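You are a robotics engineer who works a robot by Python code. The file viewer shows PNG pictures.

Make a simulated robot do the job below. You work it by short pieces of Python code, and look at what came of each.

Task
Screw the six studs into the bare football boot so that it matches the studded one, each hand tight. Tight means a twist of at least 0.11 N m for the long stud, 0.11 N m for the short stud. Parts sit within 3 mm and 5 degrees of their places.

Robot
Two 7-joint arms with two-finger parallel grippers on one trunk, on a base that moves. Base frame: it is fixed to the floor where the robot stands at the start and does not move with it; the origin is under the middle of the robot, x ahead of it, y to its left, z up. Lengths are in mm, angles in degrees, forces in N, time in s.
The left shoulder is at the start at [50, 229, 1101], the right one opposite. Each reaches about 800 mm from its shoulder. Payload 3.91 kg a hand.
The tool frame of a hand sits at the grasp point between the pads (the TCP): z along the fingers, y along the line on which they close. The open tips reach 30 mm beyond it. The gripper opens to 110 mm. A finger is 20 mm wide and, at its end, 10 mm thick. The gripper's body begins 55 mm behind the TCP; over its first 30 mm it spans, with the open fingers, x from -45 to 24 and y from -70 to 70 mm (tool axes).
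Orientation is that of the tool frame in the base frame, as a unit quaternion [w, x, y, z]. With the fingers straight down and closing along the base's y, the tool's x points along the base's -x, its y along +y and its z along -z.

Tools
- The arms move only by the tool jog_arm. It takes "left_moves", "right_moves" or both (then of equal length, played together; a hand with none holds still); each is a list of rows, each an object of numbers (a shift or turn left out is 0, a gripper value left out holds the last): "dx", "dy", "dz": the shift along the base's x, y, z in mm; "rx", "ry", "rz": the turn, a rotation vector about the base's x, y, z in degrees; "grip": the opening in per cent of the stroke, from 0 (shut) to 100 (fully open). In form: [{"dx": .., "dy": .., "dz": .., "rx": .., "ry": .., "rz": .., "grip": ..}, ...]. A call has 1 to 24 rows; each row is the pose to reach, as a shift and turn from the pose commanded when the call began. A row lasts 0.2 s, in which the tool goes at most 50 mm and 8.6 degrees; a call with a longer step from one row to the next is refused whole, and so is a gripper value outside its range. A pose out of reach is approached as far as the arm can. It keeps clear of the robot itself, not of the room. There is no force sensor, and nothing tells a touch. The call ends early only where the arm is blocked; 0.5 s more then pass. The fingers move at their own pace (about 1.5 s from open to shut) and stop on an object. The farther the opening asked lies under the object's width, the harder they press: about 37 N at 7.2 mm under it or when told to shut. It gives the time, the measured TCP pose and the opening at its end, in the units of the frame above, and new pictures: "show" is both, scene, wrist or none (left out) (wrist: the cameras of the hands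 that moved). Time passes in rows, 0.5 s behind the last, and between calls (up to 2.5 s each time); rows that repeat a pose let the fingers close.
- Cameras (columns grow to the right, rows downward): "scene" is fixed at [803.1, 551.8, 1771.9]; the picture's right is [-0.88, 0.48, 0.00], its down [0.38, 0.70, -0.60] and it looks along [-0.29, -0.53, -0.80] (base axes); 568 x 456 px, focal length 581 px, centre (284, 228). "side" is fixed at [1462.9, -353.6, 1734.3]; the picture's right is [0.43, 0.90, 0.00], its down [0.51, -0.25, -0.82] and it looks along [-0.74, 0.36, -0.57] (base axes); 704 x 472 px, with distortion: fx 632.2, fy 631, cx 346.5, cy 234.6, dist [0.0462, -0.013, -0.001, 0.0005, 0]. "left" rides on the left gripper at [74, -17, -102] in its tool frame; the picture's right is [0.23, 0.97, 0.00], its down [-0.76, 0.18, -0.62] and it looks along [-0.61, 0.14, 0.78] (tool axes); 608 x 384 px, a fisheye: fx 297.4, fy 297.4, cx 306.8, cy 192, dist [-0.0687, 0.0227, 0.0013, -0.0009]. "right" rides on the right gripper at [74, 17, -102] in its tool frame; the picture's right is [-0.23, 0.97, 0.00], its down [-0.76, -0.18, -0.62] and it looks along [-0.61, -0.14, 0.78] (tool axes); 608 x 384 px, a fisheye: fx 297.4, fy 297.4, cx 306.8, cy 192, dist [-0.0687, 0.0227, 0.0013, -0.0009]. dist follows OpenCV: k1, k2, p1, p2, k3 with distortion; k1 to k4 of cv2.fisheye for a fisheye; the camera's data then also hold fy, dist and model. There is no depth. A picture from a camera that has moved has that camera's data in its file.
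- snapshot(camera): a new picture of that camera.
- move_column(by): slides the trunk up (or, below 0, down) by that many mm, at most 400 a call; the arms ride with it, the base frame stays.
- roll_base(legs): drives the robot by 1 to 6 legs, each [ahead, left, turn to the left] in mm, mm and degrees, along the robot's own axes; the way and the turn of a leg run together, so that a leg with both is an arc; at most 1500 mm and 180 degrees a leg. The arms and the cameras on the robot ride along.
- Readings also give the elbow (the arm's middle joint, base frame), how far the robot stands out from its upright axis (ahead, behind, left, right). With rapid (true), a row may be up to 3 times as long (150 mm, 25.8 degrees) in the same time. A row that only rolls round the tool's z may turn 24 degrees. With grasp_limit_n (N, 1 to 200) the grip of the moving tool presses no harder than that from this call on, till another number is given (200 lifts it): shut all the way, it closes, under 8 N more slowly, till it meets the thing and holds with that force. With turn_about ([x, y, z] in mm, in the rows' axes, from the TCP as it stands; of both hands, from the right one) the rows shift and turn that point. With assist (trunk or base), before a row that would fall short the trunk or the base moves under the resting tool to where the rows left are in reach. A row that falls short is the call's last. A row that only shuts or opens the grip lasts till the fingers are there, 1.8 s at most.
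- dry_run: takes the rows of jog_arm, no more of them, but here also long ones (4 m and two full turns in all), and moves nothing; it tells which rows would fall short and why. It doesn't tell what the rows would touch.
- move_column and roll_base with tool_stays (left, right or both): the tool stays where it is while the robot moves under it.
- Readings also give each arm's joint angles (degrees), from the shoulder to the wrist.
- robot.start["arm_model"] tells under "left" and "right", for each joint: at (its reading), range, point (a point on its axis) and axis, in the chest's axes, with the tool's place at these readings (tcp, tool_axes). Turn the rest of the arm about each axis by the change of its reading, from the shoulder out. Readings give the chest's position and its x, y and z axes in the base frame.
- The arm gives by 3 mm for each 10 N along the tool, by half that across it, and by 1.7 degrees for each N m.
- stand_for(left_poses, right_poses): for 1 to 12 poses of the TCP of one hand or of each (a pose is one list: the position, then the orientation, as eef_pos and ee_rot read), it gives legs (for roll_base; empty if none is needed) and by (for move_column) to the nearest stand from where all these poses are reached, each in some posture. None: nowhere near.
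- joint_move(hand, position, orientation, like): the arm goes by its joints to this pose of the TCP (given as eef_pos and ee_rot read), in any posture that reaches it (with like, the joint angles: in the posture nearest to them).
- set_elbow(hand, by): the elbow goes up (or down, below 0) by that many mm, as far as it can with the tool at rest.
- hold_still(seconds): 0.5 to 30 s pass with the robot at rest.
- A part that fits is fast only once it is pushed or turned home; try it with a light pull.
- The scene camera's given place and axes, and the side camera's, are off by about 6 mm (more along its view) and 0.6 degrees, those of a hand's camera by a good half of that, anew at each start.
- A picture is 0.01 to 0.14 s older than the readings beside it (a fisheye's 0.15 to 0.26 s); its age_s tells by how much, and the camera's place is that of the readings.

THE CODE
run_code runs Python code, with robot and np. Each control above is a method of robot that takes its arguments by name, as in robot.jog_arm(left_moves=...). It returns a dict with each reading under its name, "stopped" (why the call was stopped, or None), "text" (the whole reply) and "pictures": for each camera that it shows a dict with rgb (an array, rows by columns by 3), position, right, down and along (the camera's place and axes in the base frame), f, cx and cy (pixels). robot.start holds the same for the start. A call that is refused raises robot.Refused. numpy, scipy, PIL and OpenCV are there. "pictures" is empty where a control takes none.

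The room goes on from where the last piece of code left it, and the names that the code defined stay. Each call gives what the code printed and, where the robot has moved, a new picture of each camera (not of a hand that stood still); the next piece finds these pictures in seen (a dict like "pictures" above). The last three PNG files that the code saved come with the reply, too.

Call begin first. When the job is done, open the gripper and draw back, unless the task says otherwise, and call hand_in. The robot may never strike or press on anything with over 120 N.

Request:
begin()

```text
The code runs in /workdir/runs/start0.
time_s: 0.0
left_eef_pos: [291.3, 196.0, 1307.7]
left_ee_rot: [0.0, -0.001, 1.0, 0.001]
left_gripper_width: 110.3
left_joint angles: [-11.2, 145.6, 59.6, 87.6, -29.5, 114.3, -130.9]
left_elbow: [111.8, 389.6, 1359.7]
right_eef_pos: [384.7, -157.5, 1185.2]
right_ee_rot: [-0.001, 0.0, 1.0, 0.0]
right_gripper_width: 110.1
right_joint angles: [121.4, 36.8, -79.2, 95.5, -59.5, 115.2, -111.9]
right_elbow: [268.3, -399.1, 1240.1]
trunk travel left (down, up): [-321.0, 182.0]
robot x, y, heading: [-1.5, 1.0, 0.2]
stands out: [431.0, 295.0, 464.0, 465.0]
chest position: [-0.0, -0.3, 1099.6]
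chest axes: [[1.0, 0.0, 0.0], [0.0, 1.0, 0.0], [0.0, 0.0, 1.0]]
at 0 s; pictures: scene, right, left, side
```

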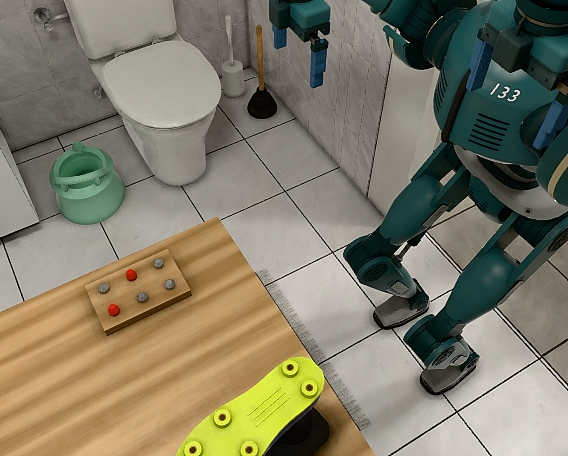

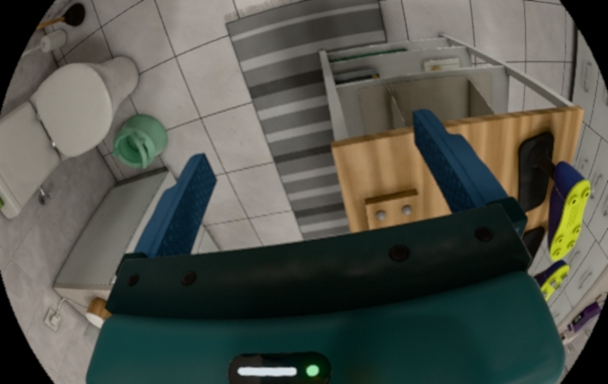

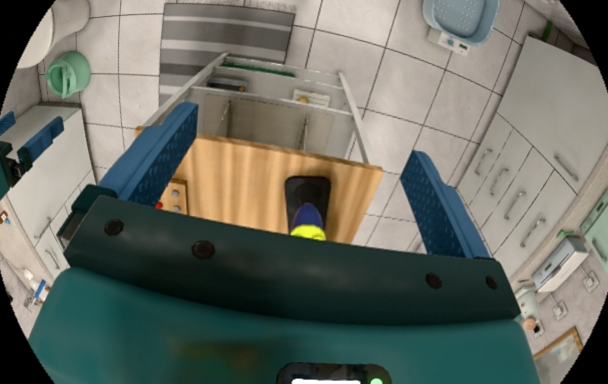

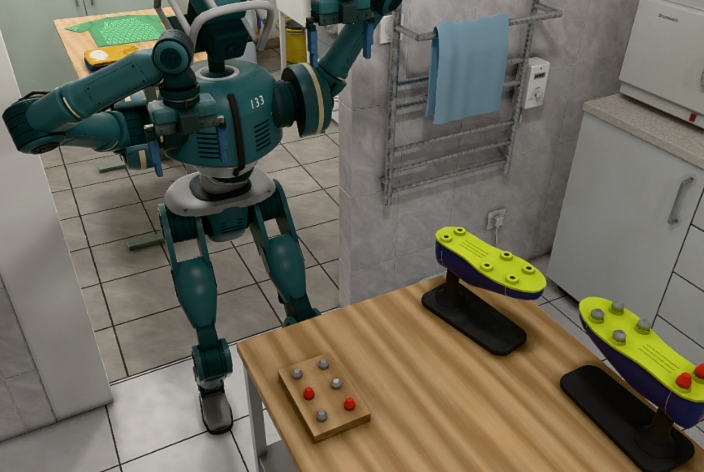

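```python
import numpy as np, cv2, json
from PIL import Image
print(robot.start.keys())
for k,v in robot.start.items():
    if k not in('pictures','text'): print(k, v)
for c,p in robot.start['pictures'].items():
    print(c, {k:(v if k!='rgb' else v.shape) for k,v in p.items()})
def crop(p,box,s,name):
    im=Image.fromarray(p['rgb']).crop(box); im=im.resize((int(im.width*s),int(im.height*s)),Image.BICUBIC); im.save(name)
P=robot.start['pictures']
crop(P['side'],(400,200,704,472),4,'a.png')
crop(P['side'],(250,330,400,460),7,'b.png')
crop(P['scene'],(60,220,360,456),4,'c.png')
```

```text
dict_keys(['stopped', 'text', 'time_s', 'left_eef_pos', 'left_ee_rot', 'left_gripper_width', 'left_joint angles', 'left_elbow', 'right_eef_pos', 'right_ee_rot', 'right_gripper_width', 'right_joint angles', 'right_elbow', 'trunk travel left (down, up)', 'robot x, y, heading', 'stands out', 'chest position', 'chest axes', 'pictures', 'arm_model'])
stopped None
time_s 0.0
left_eef_pos [291.3, 196.0, 1307.7]
left_ee_rot [0.0, -0.001, 1.0, 0.001]
left_gripper_width 110.3
left_joint angles [-11.2, 145.6, 59.6, 87.6, -29.5, 114.3, -130.9]
left_elbow [111.8, 389.6, 1359.7]
right_eef_pos [384.7, -157.5, 1185.2]
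right_ee_rot [-0.001, 0.0, 1.0, 0.0]
right_gripper_width 110.1
right_joint angles [121.4, 36.8, -79.2, 95.5, -59.5, 115.2, -111.9]
right_elbow [268.3, -399.1, 1240.1]
trunk travel left (down, up) [-321.0, 182.0]
robot x, y, heading [-1.5, 1.0, 0.2]
stands out [431.0, 295.0, 464.0, 465.0]
chest position [-0.0, -0.3, 1099.6]
chest axes [[1.0, 0.0, 0.0], [0.0, 1.0, 0.0], [0.0, 0.0, 1.0]]
arm_model {'left': {'at': [-11.21, 145.62, 59.58, 87.64, -29.48, 114.3, -130.92], 'range': [[-66.0, 170.0], [-23.0, 147.0], [-147.0, 147.0], [2.0, 144.0], [-164.0, 164.0], [-115.0, 115.0], [-172.0, 172.0]], 'point': [[50.0, 164.6, 0.0], [50.0, 229.0, 0.0], [64.9, 281.5, 75.3], [111.6, 389.8, 258.5], [171.6, 335.7, 314.0], [293.5, 195.4, 398.1], [293.6, 195.3, 343.1]], 'axis': [[0.0, -1.0, 0.0], [0.9809, 0.0, -0.1944], [-0.1604, -0.5647, -0.8095], [0.7903, 0.4179, -0.4481], [-0.5975, 0.6878, -0.4123], [0.7549, 0.6559, 0.0002], [-0.0007, 0.0005, 1.0]], 'slides': [False, False, False, False, False, False, False], 'tcp': [293.7, 195.3, 208.1], 'tool_axes': [[-1.0, -0.0012, -0.0007], [-0.0012, 1.0, -0.0005], [0.0007, -0.0005, -1.0]]}, 'right': {'at': [121.4, 36.83, -79.17, 95.47, -59.48, 115.16, -111.91], 'range': [[-66.0, 170.0], [-23.0, 147.0], [-147.0, 147.0], [2.0, 144.0], [-164.0, 164.0], [-115.0, 115.0], [-172.0, 172.0]], 'point': [[50.0, -164.6, 0.0], [50.0, -229.0, 0.0], [113.5, -284.8, 38.8], [269.9, -399.1, 138.6], [316.7, -328.9, 188.6], [385.5, -157.6, 275.4], [385.5, -157.6, 220.4]], 'axis': [[0.0, -1.0, 0.0], [0.521, 0.0, -0.8535], [0.6832, -0.5995, 0.417], [-0.6079, -0.1504, 0.7797], [0.3376, 0.8397, 0.4252], [-0.9278, 0.3731, 0.0], [0.0001, 0.0, -1.0]], 'slides': [False, False, False, False, False, False, False], 'tcp': [385.6, -157.6, 85.4], 'tool_axes': [[-1.0, 0.0, -0.0001], [0.0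, 1.0, 0.0], [0.0001, 0.0, -1.0]]}}
scene {'position': array([ 803.1,  551.8, 1771.9]), 'right': array([-0.8767,  0.481 ,  0.    ]), 'down': array([ 0.384 ,  0.7   , -0.6022]), 'along': array([-0.2896, -0.5279, -0.7984]), 'f': 581.4, 'cx': 284.0, 'cy': 228.0, 'age_s': 0.029, 'rgb': (456, 568, 3)}
right {'position': array([ 311.1, -139.5, 1287.1]), 'right': array([ 2.269e-01,  9.740e-01, -4.000e-04]), 'down': array([ 0.7616, -0.1772,  0.6234]), 'along': array([ 0.6072, -0.1417, -0.7818]), 'f': 297.4, 'cx': 306.8, 'cy': 192.0, 'fy': 297.4, 'dist': array([-0.0687,  0.0227,  0.0013, -0.0009]), 'model': 'fisheye', 'age_s': 0.167, 'rgb': (384, 608, 3)}
left {'position': array([ 219.7,  178.1, 1411.1]), 'right': array([-2.278e-01,  9.737e-01,  6.000e-04]), 'down': array([0.761 , 0.1777, 0.624 ]), 'along': array([ 0.6075,  0.1426, -0.7814]), 'f': 297.4, 'cx': 306.8, 'cy': 192.0, 'fy': 297.4, 'dist': array([-0.0687,  0.0227,  0.0013, -0.0009]), 'model': 'fisheye', 'age_s': 0.233, 'rgb': (384, 608, 3)}
side {'position': array([1462.9, -353.6, 1734.3]), 'right': array([0.433 , 0.9014, 0.    ]), 'down': array([ 0.5113, -0.2456, -0.8235]), 'along': array([-0.7423,  0.3566, -0.5673]), 'f': 632.2, 'cx': 346.5, 'cy': 234.6, 'fy': 631.0, 'dist': array([ 0.0462, -0.013 , -0.001 ,  0.0005,  0.    ]), 'model': 'radial', 'age_s': 0.046, 'rgb': (472, 704, 3)}
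at 0 s; pictures: a.png, b.png, c.png
```

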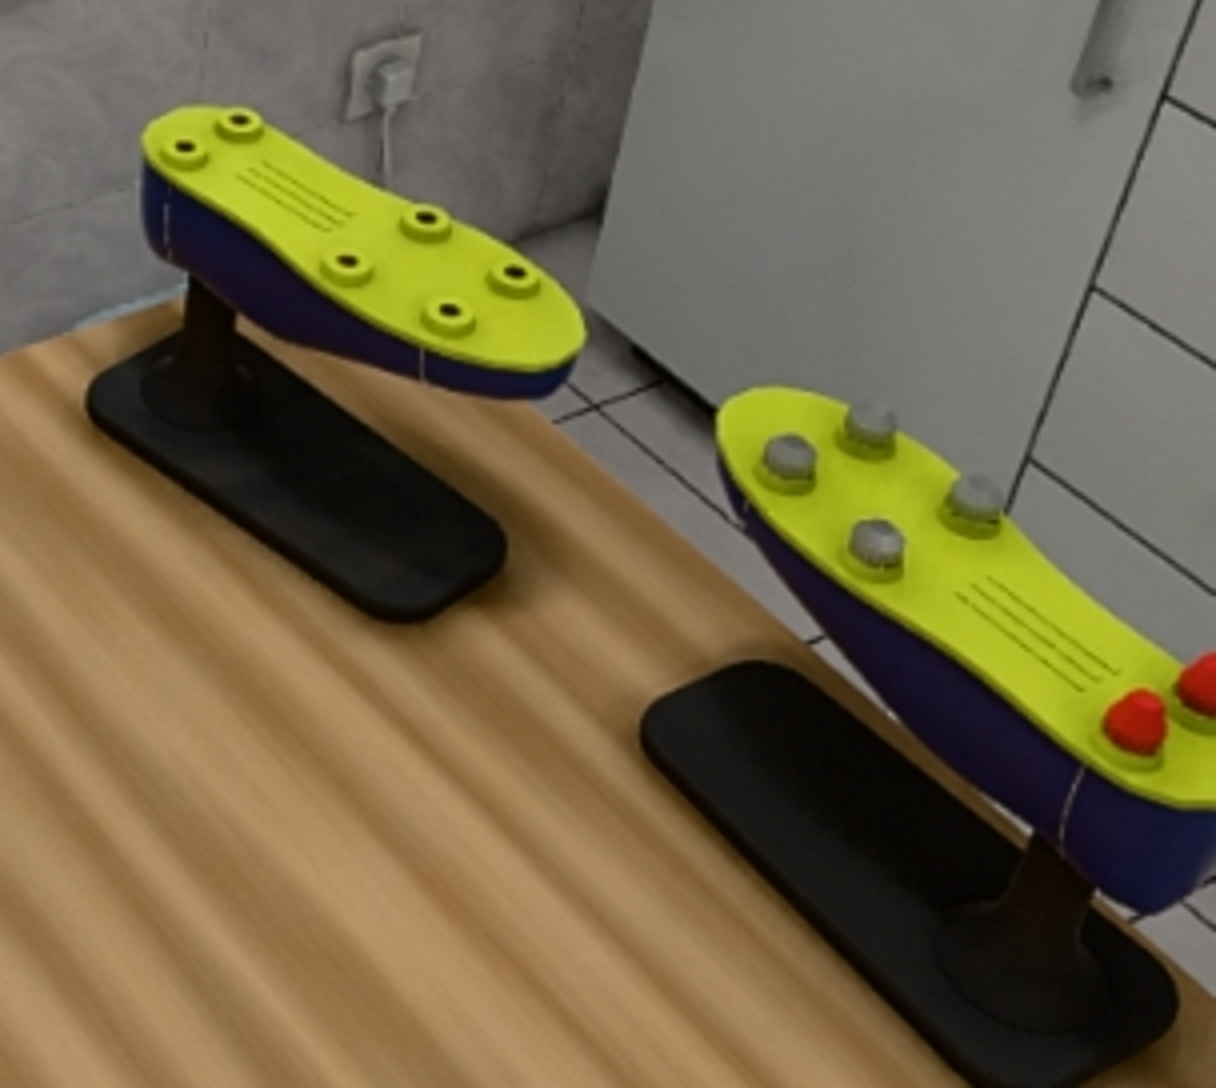

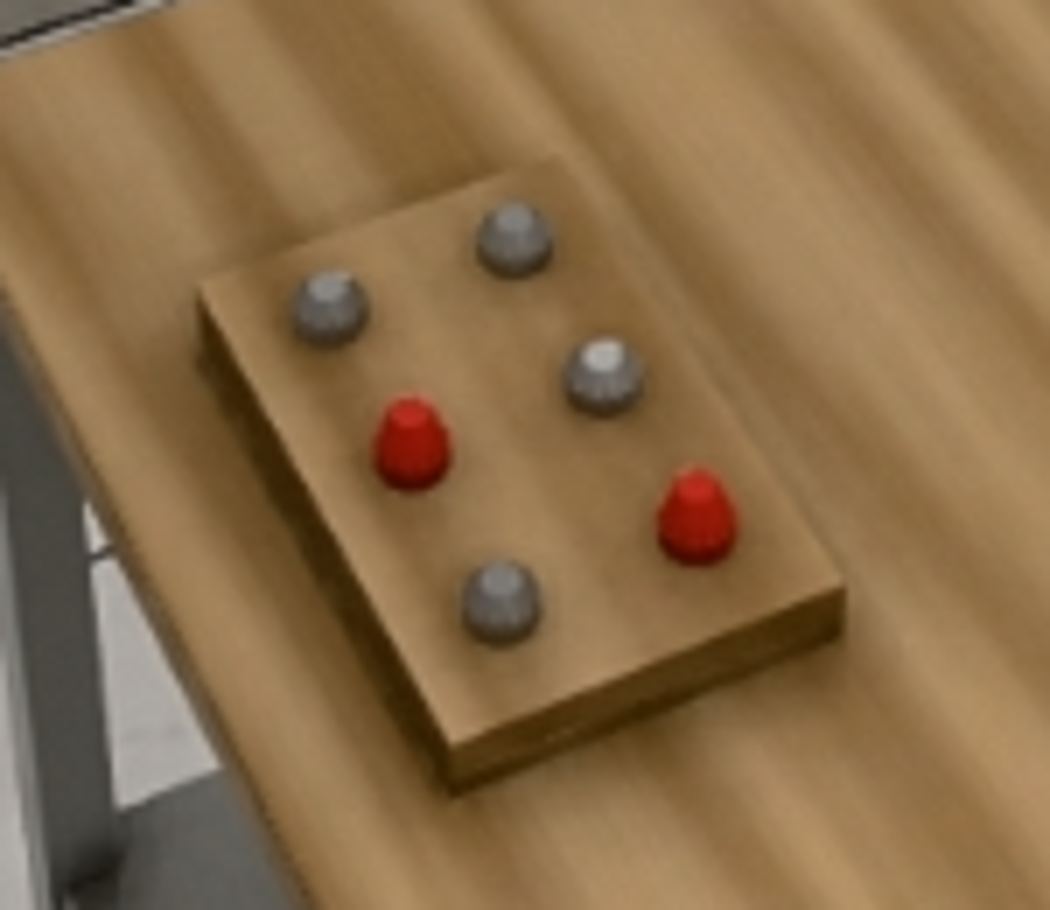

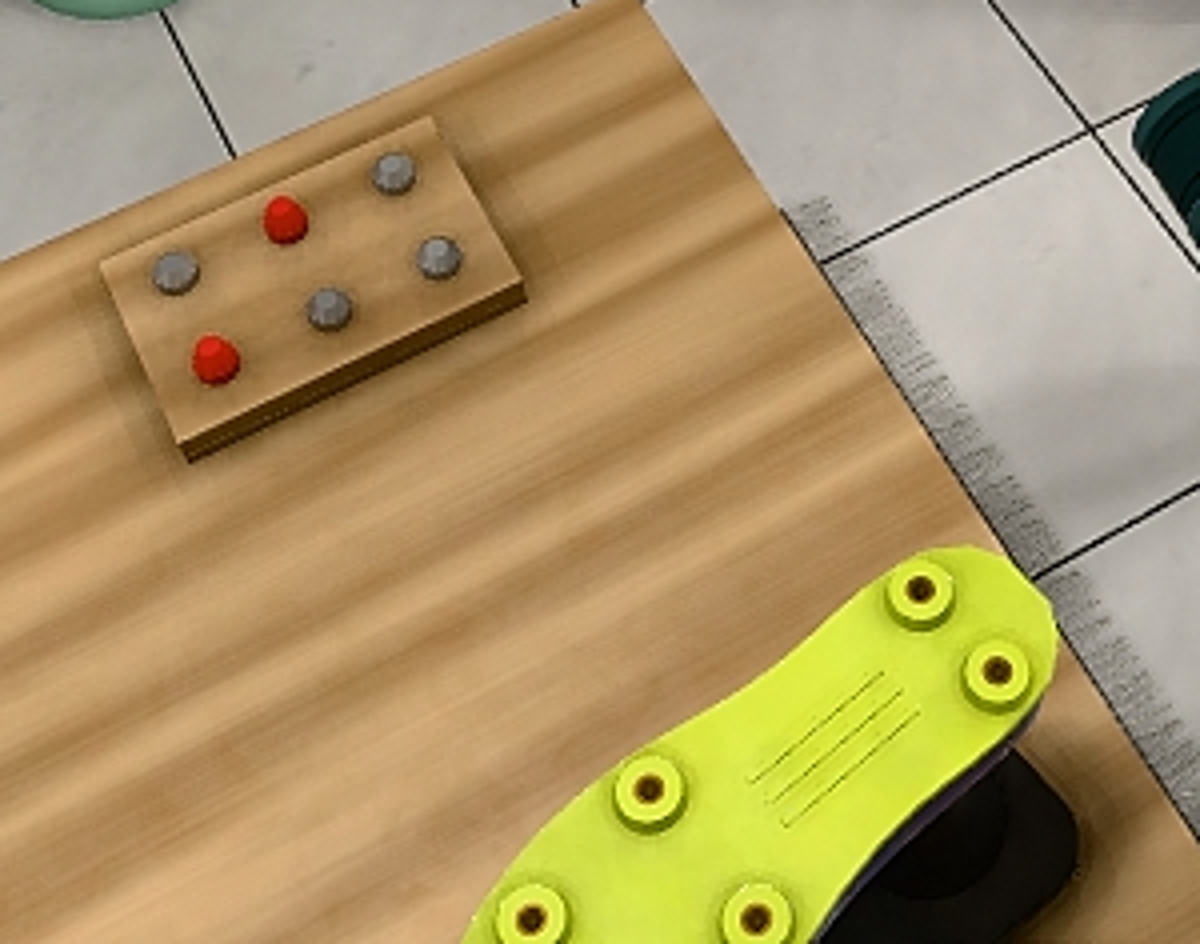

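```python
def ray(p,uv):
    u,v=uv
    f=p['f']; fy=p.get('fy',f)
    K=np.array([[f,0,p['cx']],[0,fy,p['cy']],[0,0,1.]])
    pt=np.array([[[u,v]]],float)
    m=p.get('model')
    if m=='fisheye': x,y=cv2.fisheye.undistortPoints(pt,K,np.array(p['dist'],float))[0,0]
    elif m=='radial': x,y=cv2.undistortPoints(pt,K,np.array(p['dist'],float))[0,0]
    else: x,y=(u-p['cx'])/f,(v-p['cy'])/fy
    d=np.array(p['right'])*x+np.array(p['down'])*y+np.array(p['along'])
    return np.array(p['position'],float), d/np.linalg.norm(d)
def proj(p,X):
    X=np.atleast_2d(np.array(X,float))
    R=np.array([p['right'],p['down'],p['along']])
    c=(X-np.array(p['position']))@R.T
    f=p['f']; fy=p.get('fy',f)
    K=np.array([[f,0,p['cx']],[0,fy,p['cy']],[0,0,1.]])
    m=p.get('model')
    if m=='fisheye':
        r=np.hypot(c[:,0],c[:,1]); th=np.arctan2(r,c[:,2]); k=p['dist']
        td=th*(1+k[0]*th**2+k[1]*th**4+k[2]*th**6+k[3]*th**8)
        s=td/np.maximum(r,1e-9)
        return np.c_[f*c[:,0]*s+p['cx'],fy*c[:,1]*s+p['cy']]
    if m=='radial':
        return cv2.projectPoints(c,np.zeros(3),np.zeros(3),K,np.array(p['dist'],float))[0][:,0]
    return np.c_[f*c[:,0]/c[:,2]+p['cx'],fy*c[:,1]/c[:,2]+p['cy']]
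def tri(obs):
    A=np.zeros((3,3));b=np.zeros(3);rs=[]
    for p,uv in obs:
        o,d=ray(p,uv);M=np.eye(3)-np.outer(d,d);A+=M;b+=M@o;rs.append((o,M))
    X=np.linalg.solve(A,b)
    return X,[round(float(np.linalg.norm(M@(X-o))),2) for o,M in rs]
def onz(p,uv,z):
    o,d=ray(p,uv);return o+d*(z-o[2])/d[2]
np.set_printoptions(precision=2,suppress=True,linewidth=160)
sa=lambda x,y:(400+x/4-.5,200+y/4-.5)
sb=lambda x,y:(250+x/7-.5,330+y/7-.5)
sc=lambda x,y:(60+x/4-.5,220+y/4-.5)
S,C=P['side'],P['scene']
for n,a,b in [('heelR',(185,148),(921,590)),('heelL',(239,120),(997,670)),('midR',(347,261),(650,789)),('midL',(426,217),(757,917)),('toeR',(450,310),(532,918))]:
    print(n,*tri([(S,sa(*a)),(C,sc(*b))]))
for n,a,b in [('g1',(330,285),(394,168)),('g2',(514,217),(439,252)),('r1',(409,410),(284,207)),('g3',(603,355),(329,304)),('g4',(501,577),(174,267)),('r2',(697,483),(213,347)),('c1',(200,290),(432,117)),('c2',(452,745),(100,265)),('c3',(843,583),(179,443)),('c3b',(843,635),(189,463))]:
    print(n,*tri([(S,sb(*a)),(C,sc(*b))]))
print('corner',*tri([(S,(237,344)),(C,(218,217))]))
```

```text
heelR [ 634.45  265.72 1026.29] [6.48, 6.48]
heelL [ 626.05  302.86 1026.88] [6.55, 6.55]
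midR [ 744.    283.12 1026.59] [7.03, 7.03]
midL [ 732.07  336.23 1027.26] [6.69, 6.69]
toeR [ 793.64  302.63 1027.22] [6.85, 6.85]
g1 [714.01 -84.67 887.21] [9.18, 9.18]
g2 [712.77 -32.55 887.31] [9.26, 9.26]
r1 [765.71 -84.3  893.  ] [9.02, 9.02]
g3 [765.12 -31.12 886.7 ] [9.29, 9.29]
g4 [818.6  -82.23 887.19] [9.7, 9.7]
r2 [816.9  -30.22 893.25] [8.9, 8.9]
c1 [ 687.33 -112.01  873.43] [7.93, 7.93]
c2 [ 848.03 -108.13  874.32] [9.43, 9.43]
c3 [845.12  -4.46 874.41] [8.97, 8.97]
c3b [845.46  -4.33 855.83] [8.83, 8.83]
corner [ 565.6  -153.31  850.51] [8.16, 8.16]
at 0 s; pictures: none, as the robot has not moved
```

```python
for uv in [(237,344),(445,273),(305,471)]: print('side',onz(S,uv,855))
for uv in [(218,217),(375,455),(0,311)]: print('scene',onz(C,uv,855))
for a in [(513,272),(790,460),(870,425),(877,545),(975,495),(1138,715)]: print(onz(S,sa(*a),1027 if a[0]<600 else 1035))
q=[0,0,1,0]
poses=[[714,-85,905]+q,[818,-82,905]+q,[817,-30,905]+q,[634,265,1060]+q,[626,303,1060]+q,[790,350,1060]+q,[794,302,1120]+q]
r=robot.stand_for(left_poses=poses); print(r['text'])
r=robot.stand_for(right_poses=poses); print(r['text'])
```

```text
side [ 560.25 -157.52  855.  ]
side [545.9  332.77 855.  ]
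side [ 879.52 -146.26  855.  ]
scene [ 573.19 -142.27  855.  ]
scene [557.45 392.72 855.  ]
scene [1003.68 -135.51  855.  ]
[ 776.54  343.33 1027.  ]
[ 933.7   355.24 1035.  ]
[ 931.26  400.71 1035.  ]
[ 985.97  349.53 1035.  ]
[ 981.02  406.27 1035.  ]
[1091.74  367.44 1035.  ]
legs: [[225.0, 0.0, 0.0], [0.0, 0.0, -30.0]]
by: 0.0
legs: [[225.0, 300.0, 0.0], [0.0, 0.0, 30.0]]
by: 0.0
at 0 s; pictures: scene, side
```

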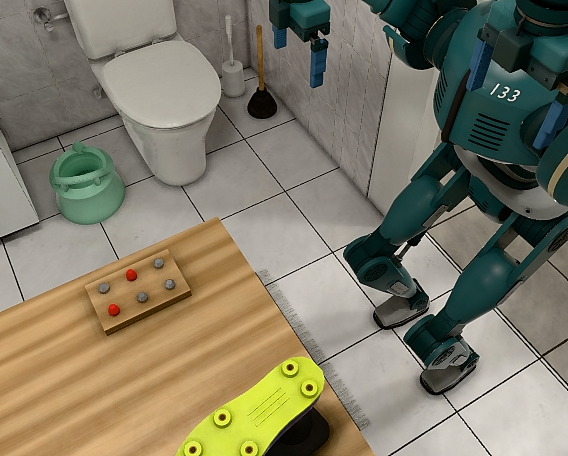

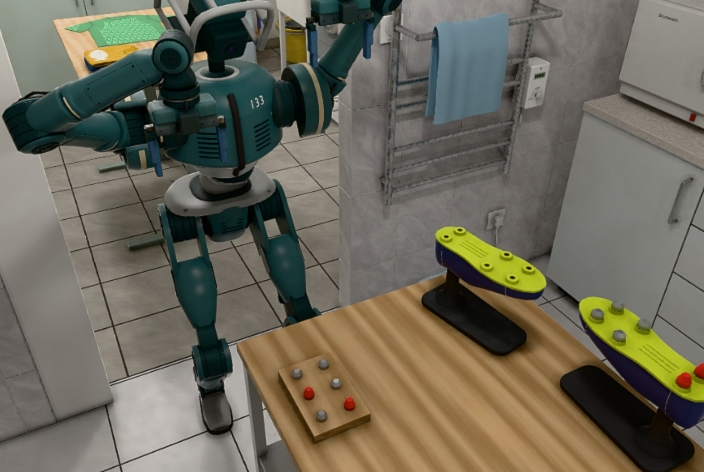

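```python
from scipy.spatial.transform import Rotation as Rot
from scipy.optimize import least_squares
AM=robot.start['arm_model']
def fk(h,q,full=False):
    m=AM[h];R=np.eye(3);t=np.zeros(3);pts=[]
    for i in range(7):
        a=np.array(m['axis'][i]);a=a/np.linalg.norm(a);p=np.array(m['point'][i])
        pts.append(R@p+t)
        Ri=Rot.from_rotvec(a*np.radians(q[i]-m['at'][i])).as_matrix()
        t=R@(p-Ri@p)+t;R=R@Ri
    X=R@np.array(m['tcp'])+t;A=R@np.array(m['tool_axes']).T
    return (X,A,np.array(pts)) if full else (X,A)
def ik_down(h,X,q0,w=0.02):
    rg=np.array(AM[h]['range']);mid=rg.mean(1);hw=(rg[:,1]-rg[:,0])/2
    def f(q):
        x,A=fk(h,np.r_[q,0]);return np.r_[x-X,(A[:,2]-[0,0,-1])*200,((q-mid[:6])/hw[:6])**3*2]
    s=least_squares(f,np.clip(q0[:6],rg[:6,0]+1,rg[:6,1]-1),bounds=(rg[:6,0],rg[:6,1]))
    return s.x,np.linalg.norm(s.fun[:6])
T=[[714,-85,912],[818,-82,912],[634,265,1060],[780,345,1060],[794,302,1110],[634,265,1120]]
for base in [(260,-50,1240),(260,-100,1270),(280,0,1200)]:
    print(base)
    for X in T:
        for q0 in [AM['left']['at'],[30,30,0,80,0,60,0]]:
            q,e=ik_down('left',np.array(X)-base,np.array(q0,float))
            x,A,pts=fk('left',np.r_[q,0],True)
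            print(X,q.round(0),round(e,1),'elbow',(pts[3]+base).round(0),'yaw0',np.degrees(np.arctan2(-A[1,0],-A[0,0])).round(0))
```

```text
(260, -50, 1240)
[714, -85, 912] [-66. 147.  47. 117. -87.  33.] 168.6 elbow [ 560.  336. 1337.] yaw0 103.0
[714, -85, 912] [  79.    5. -101.   77.  -98.   76.] 0.0 elbow [ 614.  189. 1176.] yaw0 106.0
[818, -82, 912] [-66. 147.  47. 107. -81.  31.] 200.6 elbow [ 560.  336. 1336.] yaw0 114.0
[818, -82, 912] [ 77.  -7. -95.  40. -96.  78.] 0.0 elbow [ 607.  121. 1168.] yaw0 132.0
[634, 265, 1060] [-34. 122.  24. 121. -73.  65.] 0.0 elbow [ 420.  438. 1371.] yaw0 137.0
[634, 265, 1060] [-34. 122.  24. 121. -73.  65.] 0.0 elbow [ 420.  438. 1371.] yaw0 137.0
[780, 345, 1060] [-55. 134.  32.  78. -58.  67.] 0.0 elbow [ 503.  394. 1355.] yaw0 167.0
[780, 345, 1060] [ 97.  58. -98.  78. -86.  88.] 0.0 elbow [ 492.  430. 1258.] yaw0 160.0
[794, 302, 1110] [-54. 138.  39.  77. -58.  75.] 0.0 elbow [ 511.  378. 1368.] yaw0 162.0
[794, 302, 1110] [ 105.   51. -102.   77.  -81.   91.] 0.0 elbow [ 513.  409. 1289.] yaw0 155.0
[634, 265, 1120] [-26. 122.  26. 119. -66.  74.] 0.0 elbow [ 400.  438. 1386.] yaw0 140.0
[634, 265, 1120] [-26. 122.  26. 119. -66.  74.] 0.0 elbow [ 400.  438. 1386.] yaw0 140.0
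(260, -100, 1270)
[714, -85, 912] [-66. 147.  41. 116. -88.  31.] 151.1 elbow [ 560.  287. 1365.] yaw0 105.0
[714, -85, 912] [  75.   13. -101.   82. -103.   74.] 0.0 elbow [ 605.  182. 1188.] yaw0 108.0
[818, -82, 912] [-66. 147.  42. 106. -81.  29.] 184.8 elbow [ 560.  287. 1365.] yaw0 117.0
[818, -82, 912] [ 74.   2. -96.  47. -98.  75.] 0.0 elbow [ 608.  117. 1183.] yaw0 133.0
[634, 265, 1060] [-31. 117.  14. 117. -77.  62.] 0.0 elbow [ 403.  402. 1385.] yaw0 145.0
[634, 265, 1060] [-31. 117.  14. 117. -77.  62.] 0.0 elbow [ 403.  402. 1385.] yaw0 145.0
[780, 345, 1060] [-58. 133.  27.  72. -54.  64.] 0.0 elbow [ 505.  349. 1371.] yaw0 176.0
[780, 345, 1060] [ 91.  60. -95.  72. -88.  86.] 0.0 elbow [ 483.  387. 1271.] yaw0 168.0
[794, 302, 1110] [-55. 136.  34.  73. -56.  71.] 0.0 elbow [ 508.  338. 1387.] yaw0 170.0
[794, 302, 1110] [ 100.   55. -100.   73.  -84.   90.] 0.0 elbow [ 502.  372. 1299.] yaw0 163.0
[634, 265, 1120] [-22. 117.  15. 117. -71.  72.] 0.0 elbow [ 382.  402. 1399.] yaw0 148.0
[634, 265, 1120] [-22. 117.  15. 117. -71.  72.] 0.0 elbow [ 382.  402. 1399.] yaw0 148.0
(280, 0, 1200)
[714, -85, 912] [-66. 147.  54. 120. -85.  35.] 181.7 elbow [ 580.  384. 1299.] yaw0 99.0
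[714, -85, 912] [  84.   -2. -100.   76.  -94.   79.] 0.0 elbow [ 637.  199. 1162.] yaw0 101.0
[818, -82, 912] [-66. 147.  53. 110. -81.  33.] 209.1 elbow [ 580.  384. 1298.] yaw0 109.0
[818, -82, 912] [ 81. -12. -95.  40. -93.  81.] 0.0 elbow [ 624.  143. 1150.] yaw0 127.0
[634, 265, 1060] [-32. 125.  33. 127. -69.  69.] 0.0 elbow [ 444.  477. 1348.] yaw0 128.0
[634, 265, 1060] [-32. 125.  33. 127. -69.  69.] 0.0 elbow [ 444.  477. 1348.] yaw0 128.0
[780, 345, 1060] [-49. 134.  36.  88. -61.  72.] 0.0 elbow [ 509.  444. 1334.] yaw0 156.0
[780, 345, 1060] [ 104.   57. -101.   88.  -82.   91.] 0.0 elbow [ 511.  478. 1242.] yaw0 150.0
[794, 302, 1110] [-49. 139.  44.  84. -59.  79.] 0.0 elbow [ 523.  424. 1346.] yaw0 153.0
[794, 302, 1110] [ 112.   49. -105.   84.  -76.   94.] 0.0 elbow [ 534.  451. 1276.] yaw0 147.0
[634, 265, 1120] [-25. 125.  36. 123. -60.  78.] 0.0 elbow [ 426.  475. 1364.] yaw0 131.0
[634, 265, 1120] [-25. 125.  36. 123. -60.  78.] 0.0 elbow [ 426.  475. 1364.] yaw0 131.0
at 0 s; pictures: none, as the robot has not moved
```

```python
r=robot.move_column(by=140); print(r['text'])
r=robot.roll_base(legs=[[150,0,0],[100,-80,0]]); print(r['text'])
```

```text
time_s: 2.2
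left_eef_pos: [294.4, 195.3, 1448.8]
left_ee_rot: [0.0, -0.001, 1.0, 0.001]
left_gripper_width: 110.3
left_joint angles: [-11.1, 145.8, 59.4, 87.4, -29.4, 114.4, -131.1]
left_elbow: [109.8, 388.2, 1499.2]
right_eef_pos: [386.0, -157.1, 1326.6]
right_ee_rot: [-0.001, 0.0, 1.0, 0.0]
right_gripper_width: 110.1
right_joint angles: [121.5, 36.8, -79.3, 95.4, -59.4, 115.2, -112.0]
right_elbow: [270.2, -399.0, 1377.0]
trunk travel left (down, up): [-461.0, 42.0]
robot x, y, heading: [-1.5, 1.0, 0.2]
stands out: [431.0, 295.0, 463.0, 465.0]
chest position: [-0.2, 0.2, 1239.6]
chest axes: [[1.0, 0.0, -0.0002], [0.0, 1.0, 0.0], [0.0002, 0.0, 1.0]]
time_s: 5.1
left_eef_pos: [544.3, 117.0, 1449.9]
left_ee_rot: [0.001, -0.002, 1.0, 0.001]
left_gripper_width: 110.3
left_joint angles: [-11.1, 145.8, 59.5, 87.3, -29.4, 114.4, -131.1]
left_elbow: [362.4, 307.5, 1497.8]
right_eef_pos: [635.7, -235.6, 1326.0]
right_ee_rot: [-0.001, -0.001, 1.0, 0.0]
right_gripper_width: 110.1
right_joint angles: [121.6, 36.8, -79.3, 95.3, -59.4, 115.2, -112.0]
right_elbow: [523.6, -477.9, 1379.0]
trunk travel left (down, up): [-460.0, 43.0]
robot x, y, heading: [247.0, -80.2, 0.1]
stands out: [430.0, 295.0, 463.0, 465.0]
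chest position: [251.0, -77.4, 1238.8]
chest axes: [[1.0, 0.0015, 0.0003], [-0.0015, 1.0, -0.0002], [-0.0003, 0.0002, 1.0]]
at 5 s; pictures: scene, right, left, side
```

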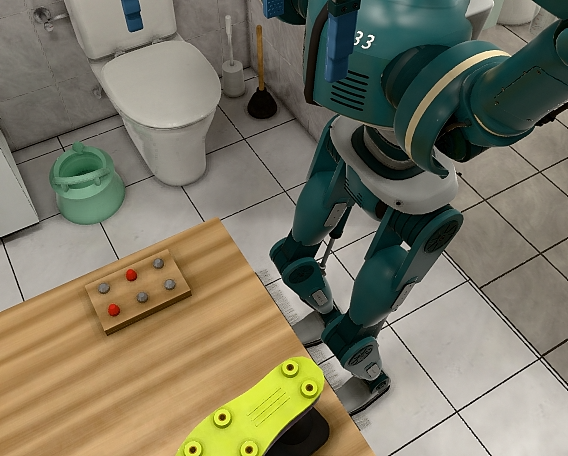

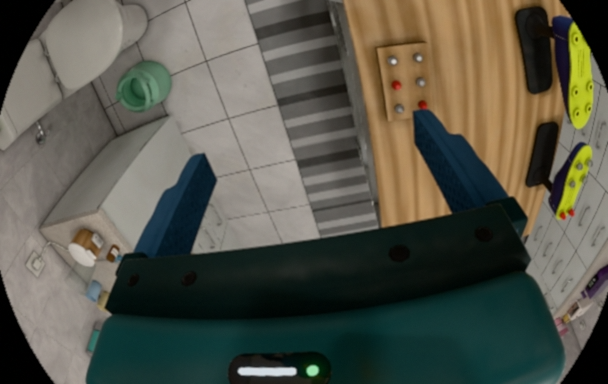

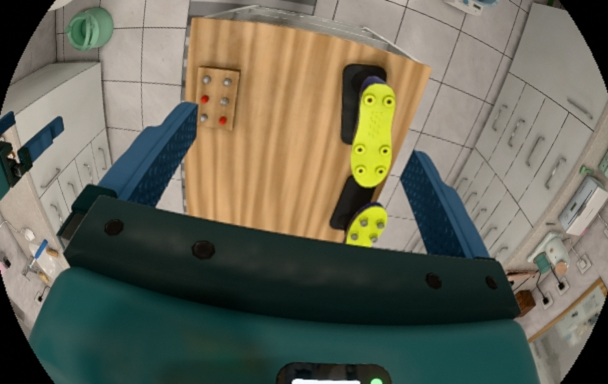

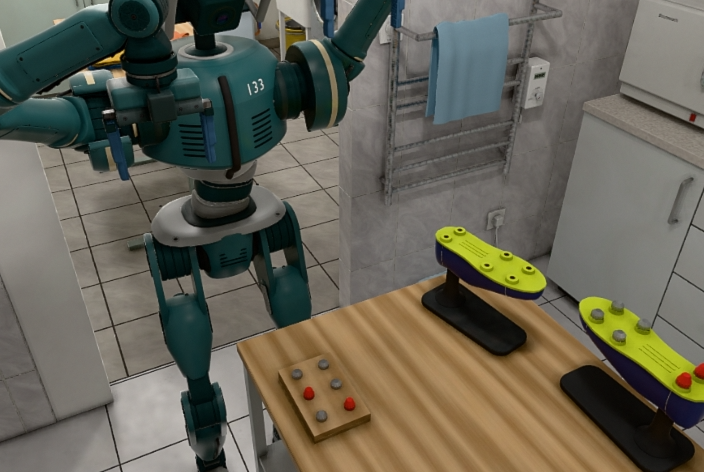

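```python
def Rdown(yaw): return Rot.from_euler('z',yaw,degrees=True).as_matrix()@np.diag([-1,1,-1.])
def R2q(R):
    x,y,z,w=Rot.from_matrix(R).as_quat();return [w,x,y,z]
def q2R(q): return Rot.from_quat([q[1],q[2],q[3],q[0]]).as_matrix()
def yawof(R): return np.degrees(np.arctan2(-R[1,0],-R[0,0]))
base=np.array(r['chest position'])
X=np.array([680,230,1250.])
q,e=ik_down('left',X-base,np.array([100,45,-100,90,-80,95,0.]))
print(q,e,yawof(fk('left',np.r_[q,0])[1]),yawof(fk('left',np.r_[q,30])[1]))
y0=yawof(fk('left',np.r_[q,0])[1]); sg=np.sign((yawof(fk('left',np.r_[q,10])[1])-y0+180)%360-180)
like=list(np.r_[q,sg*(10-y0)]);print(like)
try:
    r=robot.joint_move(hand='left',position=list(X),orientation=R2q(Rdown(10)),like=like); print(r['text'])
except robot.Refused as e: print(e)
```

```text
[ 130.52   56.61 -106.91   96.48  -66.29  104.8 ] 0.01683709476098475 140.31374406338946 170.31374412627525
[np.float64(130.51652182384214), np.float64(56.605523682572695), np.float64(-106.91438506950296), np.float64(96.47555693907204), np.float64(-66.28679211110101), np.float64(104.79808534329949), np.float64(-130.31374406338946)]
time_s: 10.6
left_eef_pos: [680.6, 230.5, 1249.2]
left_ee_rot: [-0.001, -0.088, 0.996, -0.001]
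left_gripper_width: 110.3
left_joint angles: [129.5, 56.7, -105.8, 96.1, -66.8, 105.2, -130.4]
left_elbow: [447.4, 398.3, 1355.1]
right_eef_pos: [636.9, -236.2, 1325.7]
right_ee_rot: [-0.001, -0.001, 1.0, 0.0]
right_gripper_width: 110.1
right_joint angles: [121.2, 36.7, -78.7, 95.3, -59.6, 115.5, -111.8]
right_elbow: [523.5, -476.4, 1376.8]
trunk travel left (down, up): [-460.0, 43.0]
robot x, y, heading: [247.2, -80.4, 0.1]
stands out: [479.0, 295.0, 545.0, 465.0]
chest position: [251.3, -79.0, 1239.4]
chest axes: [[1.0, 0.0015, -0.0001], [-0.0015, 1.0, 0.0], [0.0001, 0.0, 1.0]]
at 11 s; pictures: scene, left, side
```

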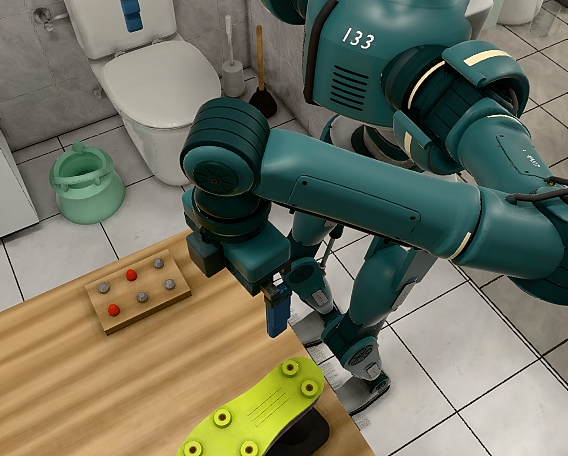

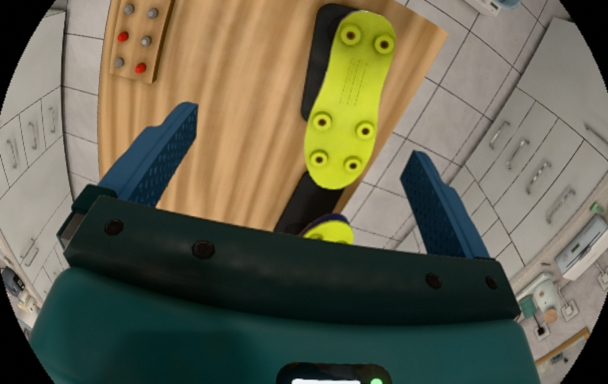

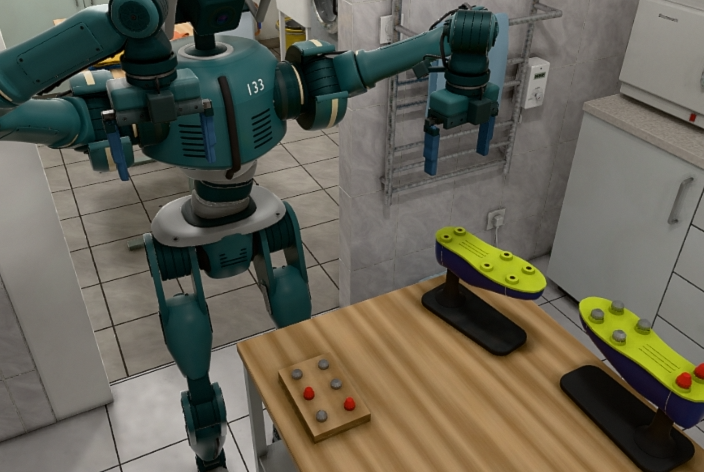

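```python
CMD={'left':[X.copy(),Rdown(10)],'right':[np.array(r['right_eef_pos']),q2R(r['right_ee_rot'])]}
LAST=r; LOG=[]
def brief(r,h='left'):
    R=q2R(r[h+'_ee_rot'])
    print('t',r['time_s'],h,r[h+'_eef_pos'],'yaw %.2f'%yawof(R),'z-axis',(R[:,2]*57.3)[:2].round(2),'w',r[h+'_gripper_width'],'J',r[h+'_joint angles'],'stopped',r['stopped'])
def send(h,rows,**kw):
    global LAST
    r=robot.jog_arm(**{h+'_moves':rows},**kw); LAST=r; LOG.append((h,rows,{k:v for k,v in r.items() if k!='pictures'}))
    l=rows[-1]
    CMD[h][0]=CMD[h][0]+np.array([l.get('dx',0),l.get('dy',0),l.get('dz',0)])
    CMD[h][1]=Rot.from_rotvec(np.radians([l.get('rx',0),l.get('ry',0),l.get('rz',0)])).as_matrix()@CMD[h][1]
    if r['stopped']: print('STOPPED',r['text'])
    return r
def row(d=(0,0,0),rv=(0,0,0),g=None):
    o=dict(dx=float(d[0]),dy=float(d[1]),dz=float(d[2]),rx=float(rv[0]),ry=float(rv[1]),rz=float(rv[2]))
    if g is not None:o['grip']=float(g)
    return o
def goto(pos=None,R=None,h='left',step=35,astep=8,g=None,hold=0,**kw):
    p0,R0=CMD[h]
    d=np.zeros(3) if pos is None else np.array(pos,float)-p0
    rv=np.zeros(3) if R is None else np.degrees(Rot.from_matrix(R@R0.T).as_rotvec())
    n=max(1,int(np.ceil(np.linalg.norm(d)/step)),int(np.ceil(np.linalg.norm(rv)/astep)))
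    k=int(np.ceil(n/(24-hold)));m=int(np.ceil(n/k))
    for j in range(k):
        rows=[row(d/k*(i+1)/m,rv/k*(i+1)/m,g) for i in range(m)]
        if j==k-1: rows+=[rows[-1]]*hold
        r=send(h,rows,**kw)
        if r['stopped']: break
    return r
def roll(a,h='left',astep=23,dz=0,g=None,**kw):
    n=max(1,int(np.ceil(abs(a)/astep)))
    ax=-CMD[h][1][:,2]
    return send(h,[row((0,0,dz*(i+1)/n),ax*a*(i+1)/n,g) for i in range(n)],**kw)
def snap(c='left'):
    r=robot.snapshot(camera=c); p=r['pictures'][c]; p=dict(p)
    p['r']={k:v for k,v in r.items() if k!='pictures'}
    return p
VB=[]
r=goto([700,300,1150],Rdown(10),hold=2);brief(r)
p=snap();VB.append(p);print({k:v for k,v in p.items() if k!='rgb'})
crop(p,(150,0,460,260),4,'a.png')
```

```text
t 11.8 left [699.9, 301.4, 1149.7] yaw 10.10 z-axis [-0.09 -0.24] w 110.3 J [120.8, 65.7, -111.5, 95.8, -77.0, 95.6, -141.6] stopped None
{'position': array([ 630.7,  270.5, 1252.7]), 'right': array([-0.39,  0.92, -0.  ]), 'down': array([0.72, 0.31, 0.62]), 'along': array([ 0.57,  0.24, -0.78]), 'f': 297.4, 'cx': 306.8, 'cy': 192.0, 'fy': 297.4, 'dist': array([-0.07,  0.02,  0.  , -0.  ]), 'model': 'fisheye', 'age_s': 0.234, 'r': {'stopped': None, 'text': 'taken', 'taken': ''}}
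at 12 s; pictures: scene, left, side, a.png
```

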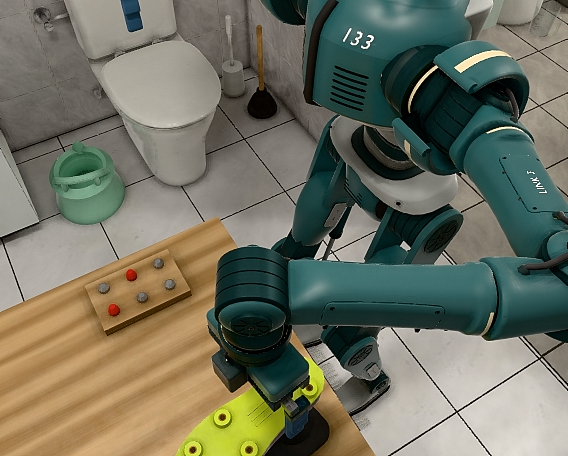

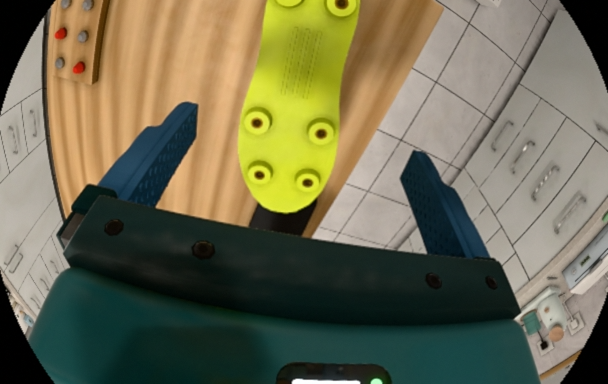

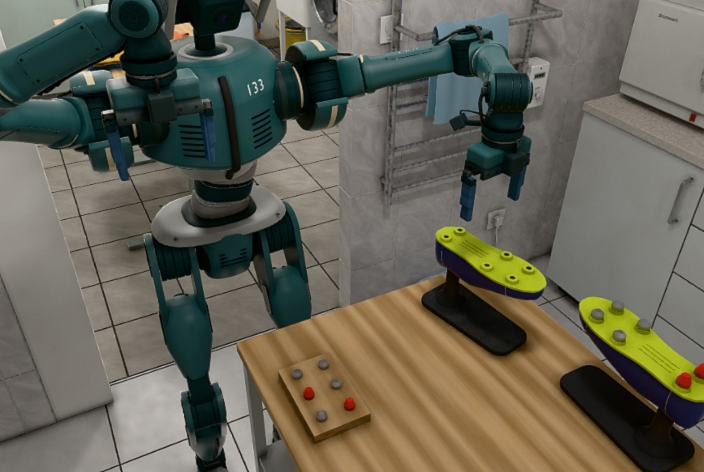

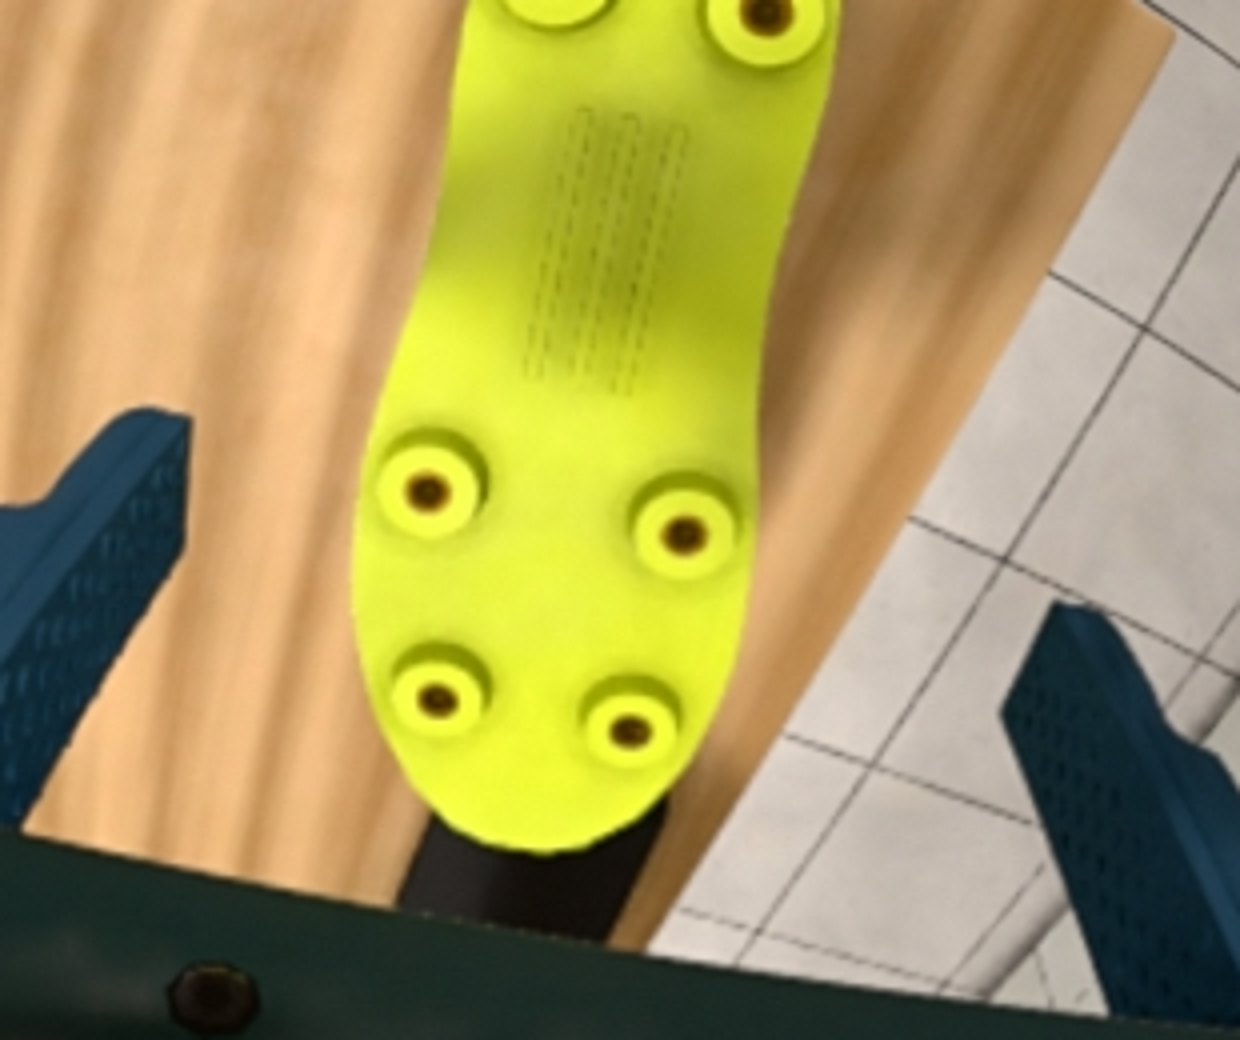

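```python
def snap(c='left'):
    r=robot.snapshot(camera=c); p=dict(r['pictures'][c])
    if c in('left','right'):
        p['tp']=np.array(LAST[c+'_eef_pos']);p['tq']=LAST[c+'_ee_rot'];p['cmd']=(CMD[c][0].copy(),CMD[c][1].copy());p['J']=LAST[c+'_joint angles'];p['w']=LAST[c+'_gripper_width']
    return p
VB=[snap()]
for pos,da in [([690,305,1100],0),([690,305,1100],60),([710,305,1100],60),([730,305,1100],60),([720,305,1100],60),([710,305,1100],50),([710,305,1160],0),([710,305,1160],-100),([710,305,1160],-100)]:
    if da: r=roll(da)
    if r['stopped']: break
    r=goto(pos,hold=3);brief(r)
    if r['stopped']: break
    VB.append(snap())
def sheet(ps,name,cols=3,box=None,s=1):
    ims=[Image.fromarray(p['rgb'] if isinstance(p,dict) else p) for p in ps]
    if box: ims=[i.crop(box) for i in ims]
    w,h=int(ims[0].width*s),int(ims[0].height*s)
    o=Image.new('RGB',(w*cols,h*((len(ims)+cols-1)//cols)))
    for i,m in enumerate(ims): o.paste(m.resize((w,h),Image.BICUBIC),(w*(i%cols),h*(i//cols)))
    o.save(name)
sheet(VB,'a.png',3,(0,0,608,290))
```

```text
t 12.9 left [691.5, 305.8, 1100.7] yaw 10.10 z-axis [-0.1  -0.12] w 110.3 J [116.5, 68.9, -114.3, 100.0, -80.7, 89.1, -141.0] stopped None
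t 14.8 left [691.0, 305.8, 1100.5] yaw 69.96 z-axis [0. 0.] w 110.3 J [118.5, 68.7, -116.4, 100.1, -80.1, 88.7, -81.2] stopped None
t 16.8 left [709.7, 305.1, 1098.7] yaw 129.95 z-axis [ 0. -0.] w 110.3 J [118.2, 65.0, -117.6, 95.2, -78.7, 87.3, -23.0] stopped None
t 18.8 left [729.8, 304.3, 1099.3] yaw -169.90 z-axis [ 0.01 -0.11] w 110.3 J [119.8, 60.9, -121.7, 90.5, -76.0, 84.9, 34.9] stopped None
t 20.7 left [719.1, 305.3, 1102.1] yaw -109.95 z-axis [0.25 0.04] w 110.3 J [122.5, 62.1, -124.2, 92.9, -75.7, 84.5, 95.6] stopped None
t 22.6 left [710.8, 304.3, 1101.6] yaw -59.84 z-axis [0.11 0.2 ] w 110.3 J [122.0, 64.0, -122.6, 95.2, -77.0, 85.6, 146.8] stopped None
t 23.7 left [711.1, 304.3, 1161.4] yaw -59.84 z-axis [0.11 0.2 ] w 110.3 J [127.7, 62.4, -120.5, 92.3, -73.5, 93.1, 145.8] stopped None
t 26.1 left [709.7, 304.3, 1159.0] yaw -159.96 z-axis [-0.13  0.09] w 110.3 J [123.4, 63.4, -114.7, 92.3, -75.4, 95.2, 46.3] stopped None
t 28.5 left [710.2, 304.5, 1160.7] yaw 99.98 z-axis [-0.01  0.16] w 110.3 J [119.4, 64.1, -109.3, 92.4, -77.4, 96.9, -53.1] stopped None
at 29 s; pictures: scene, left, side, a.png
```

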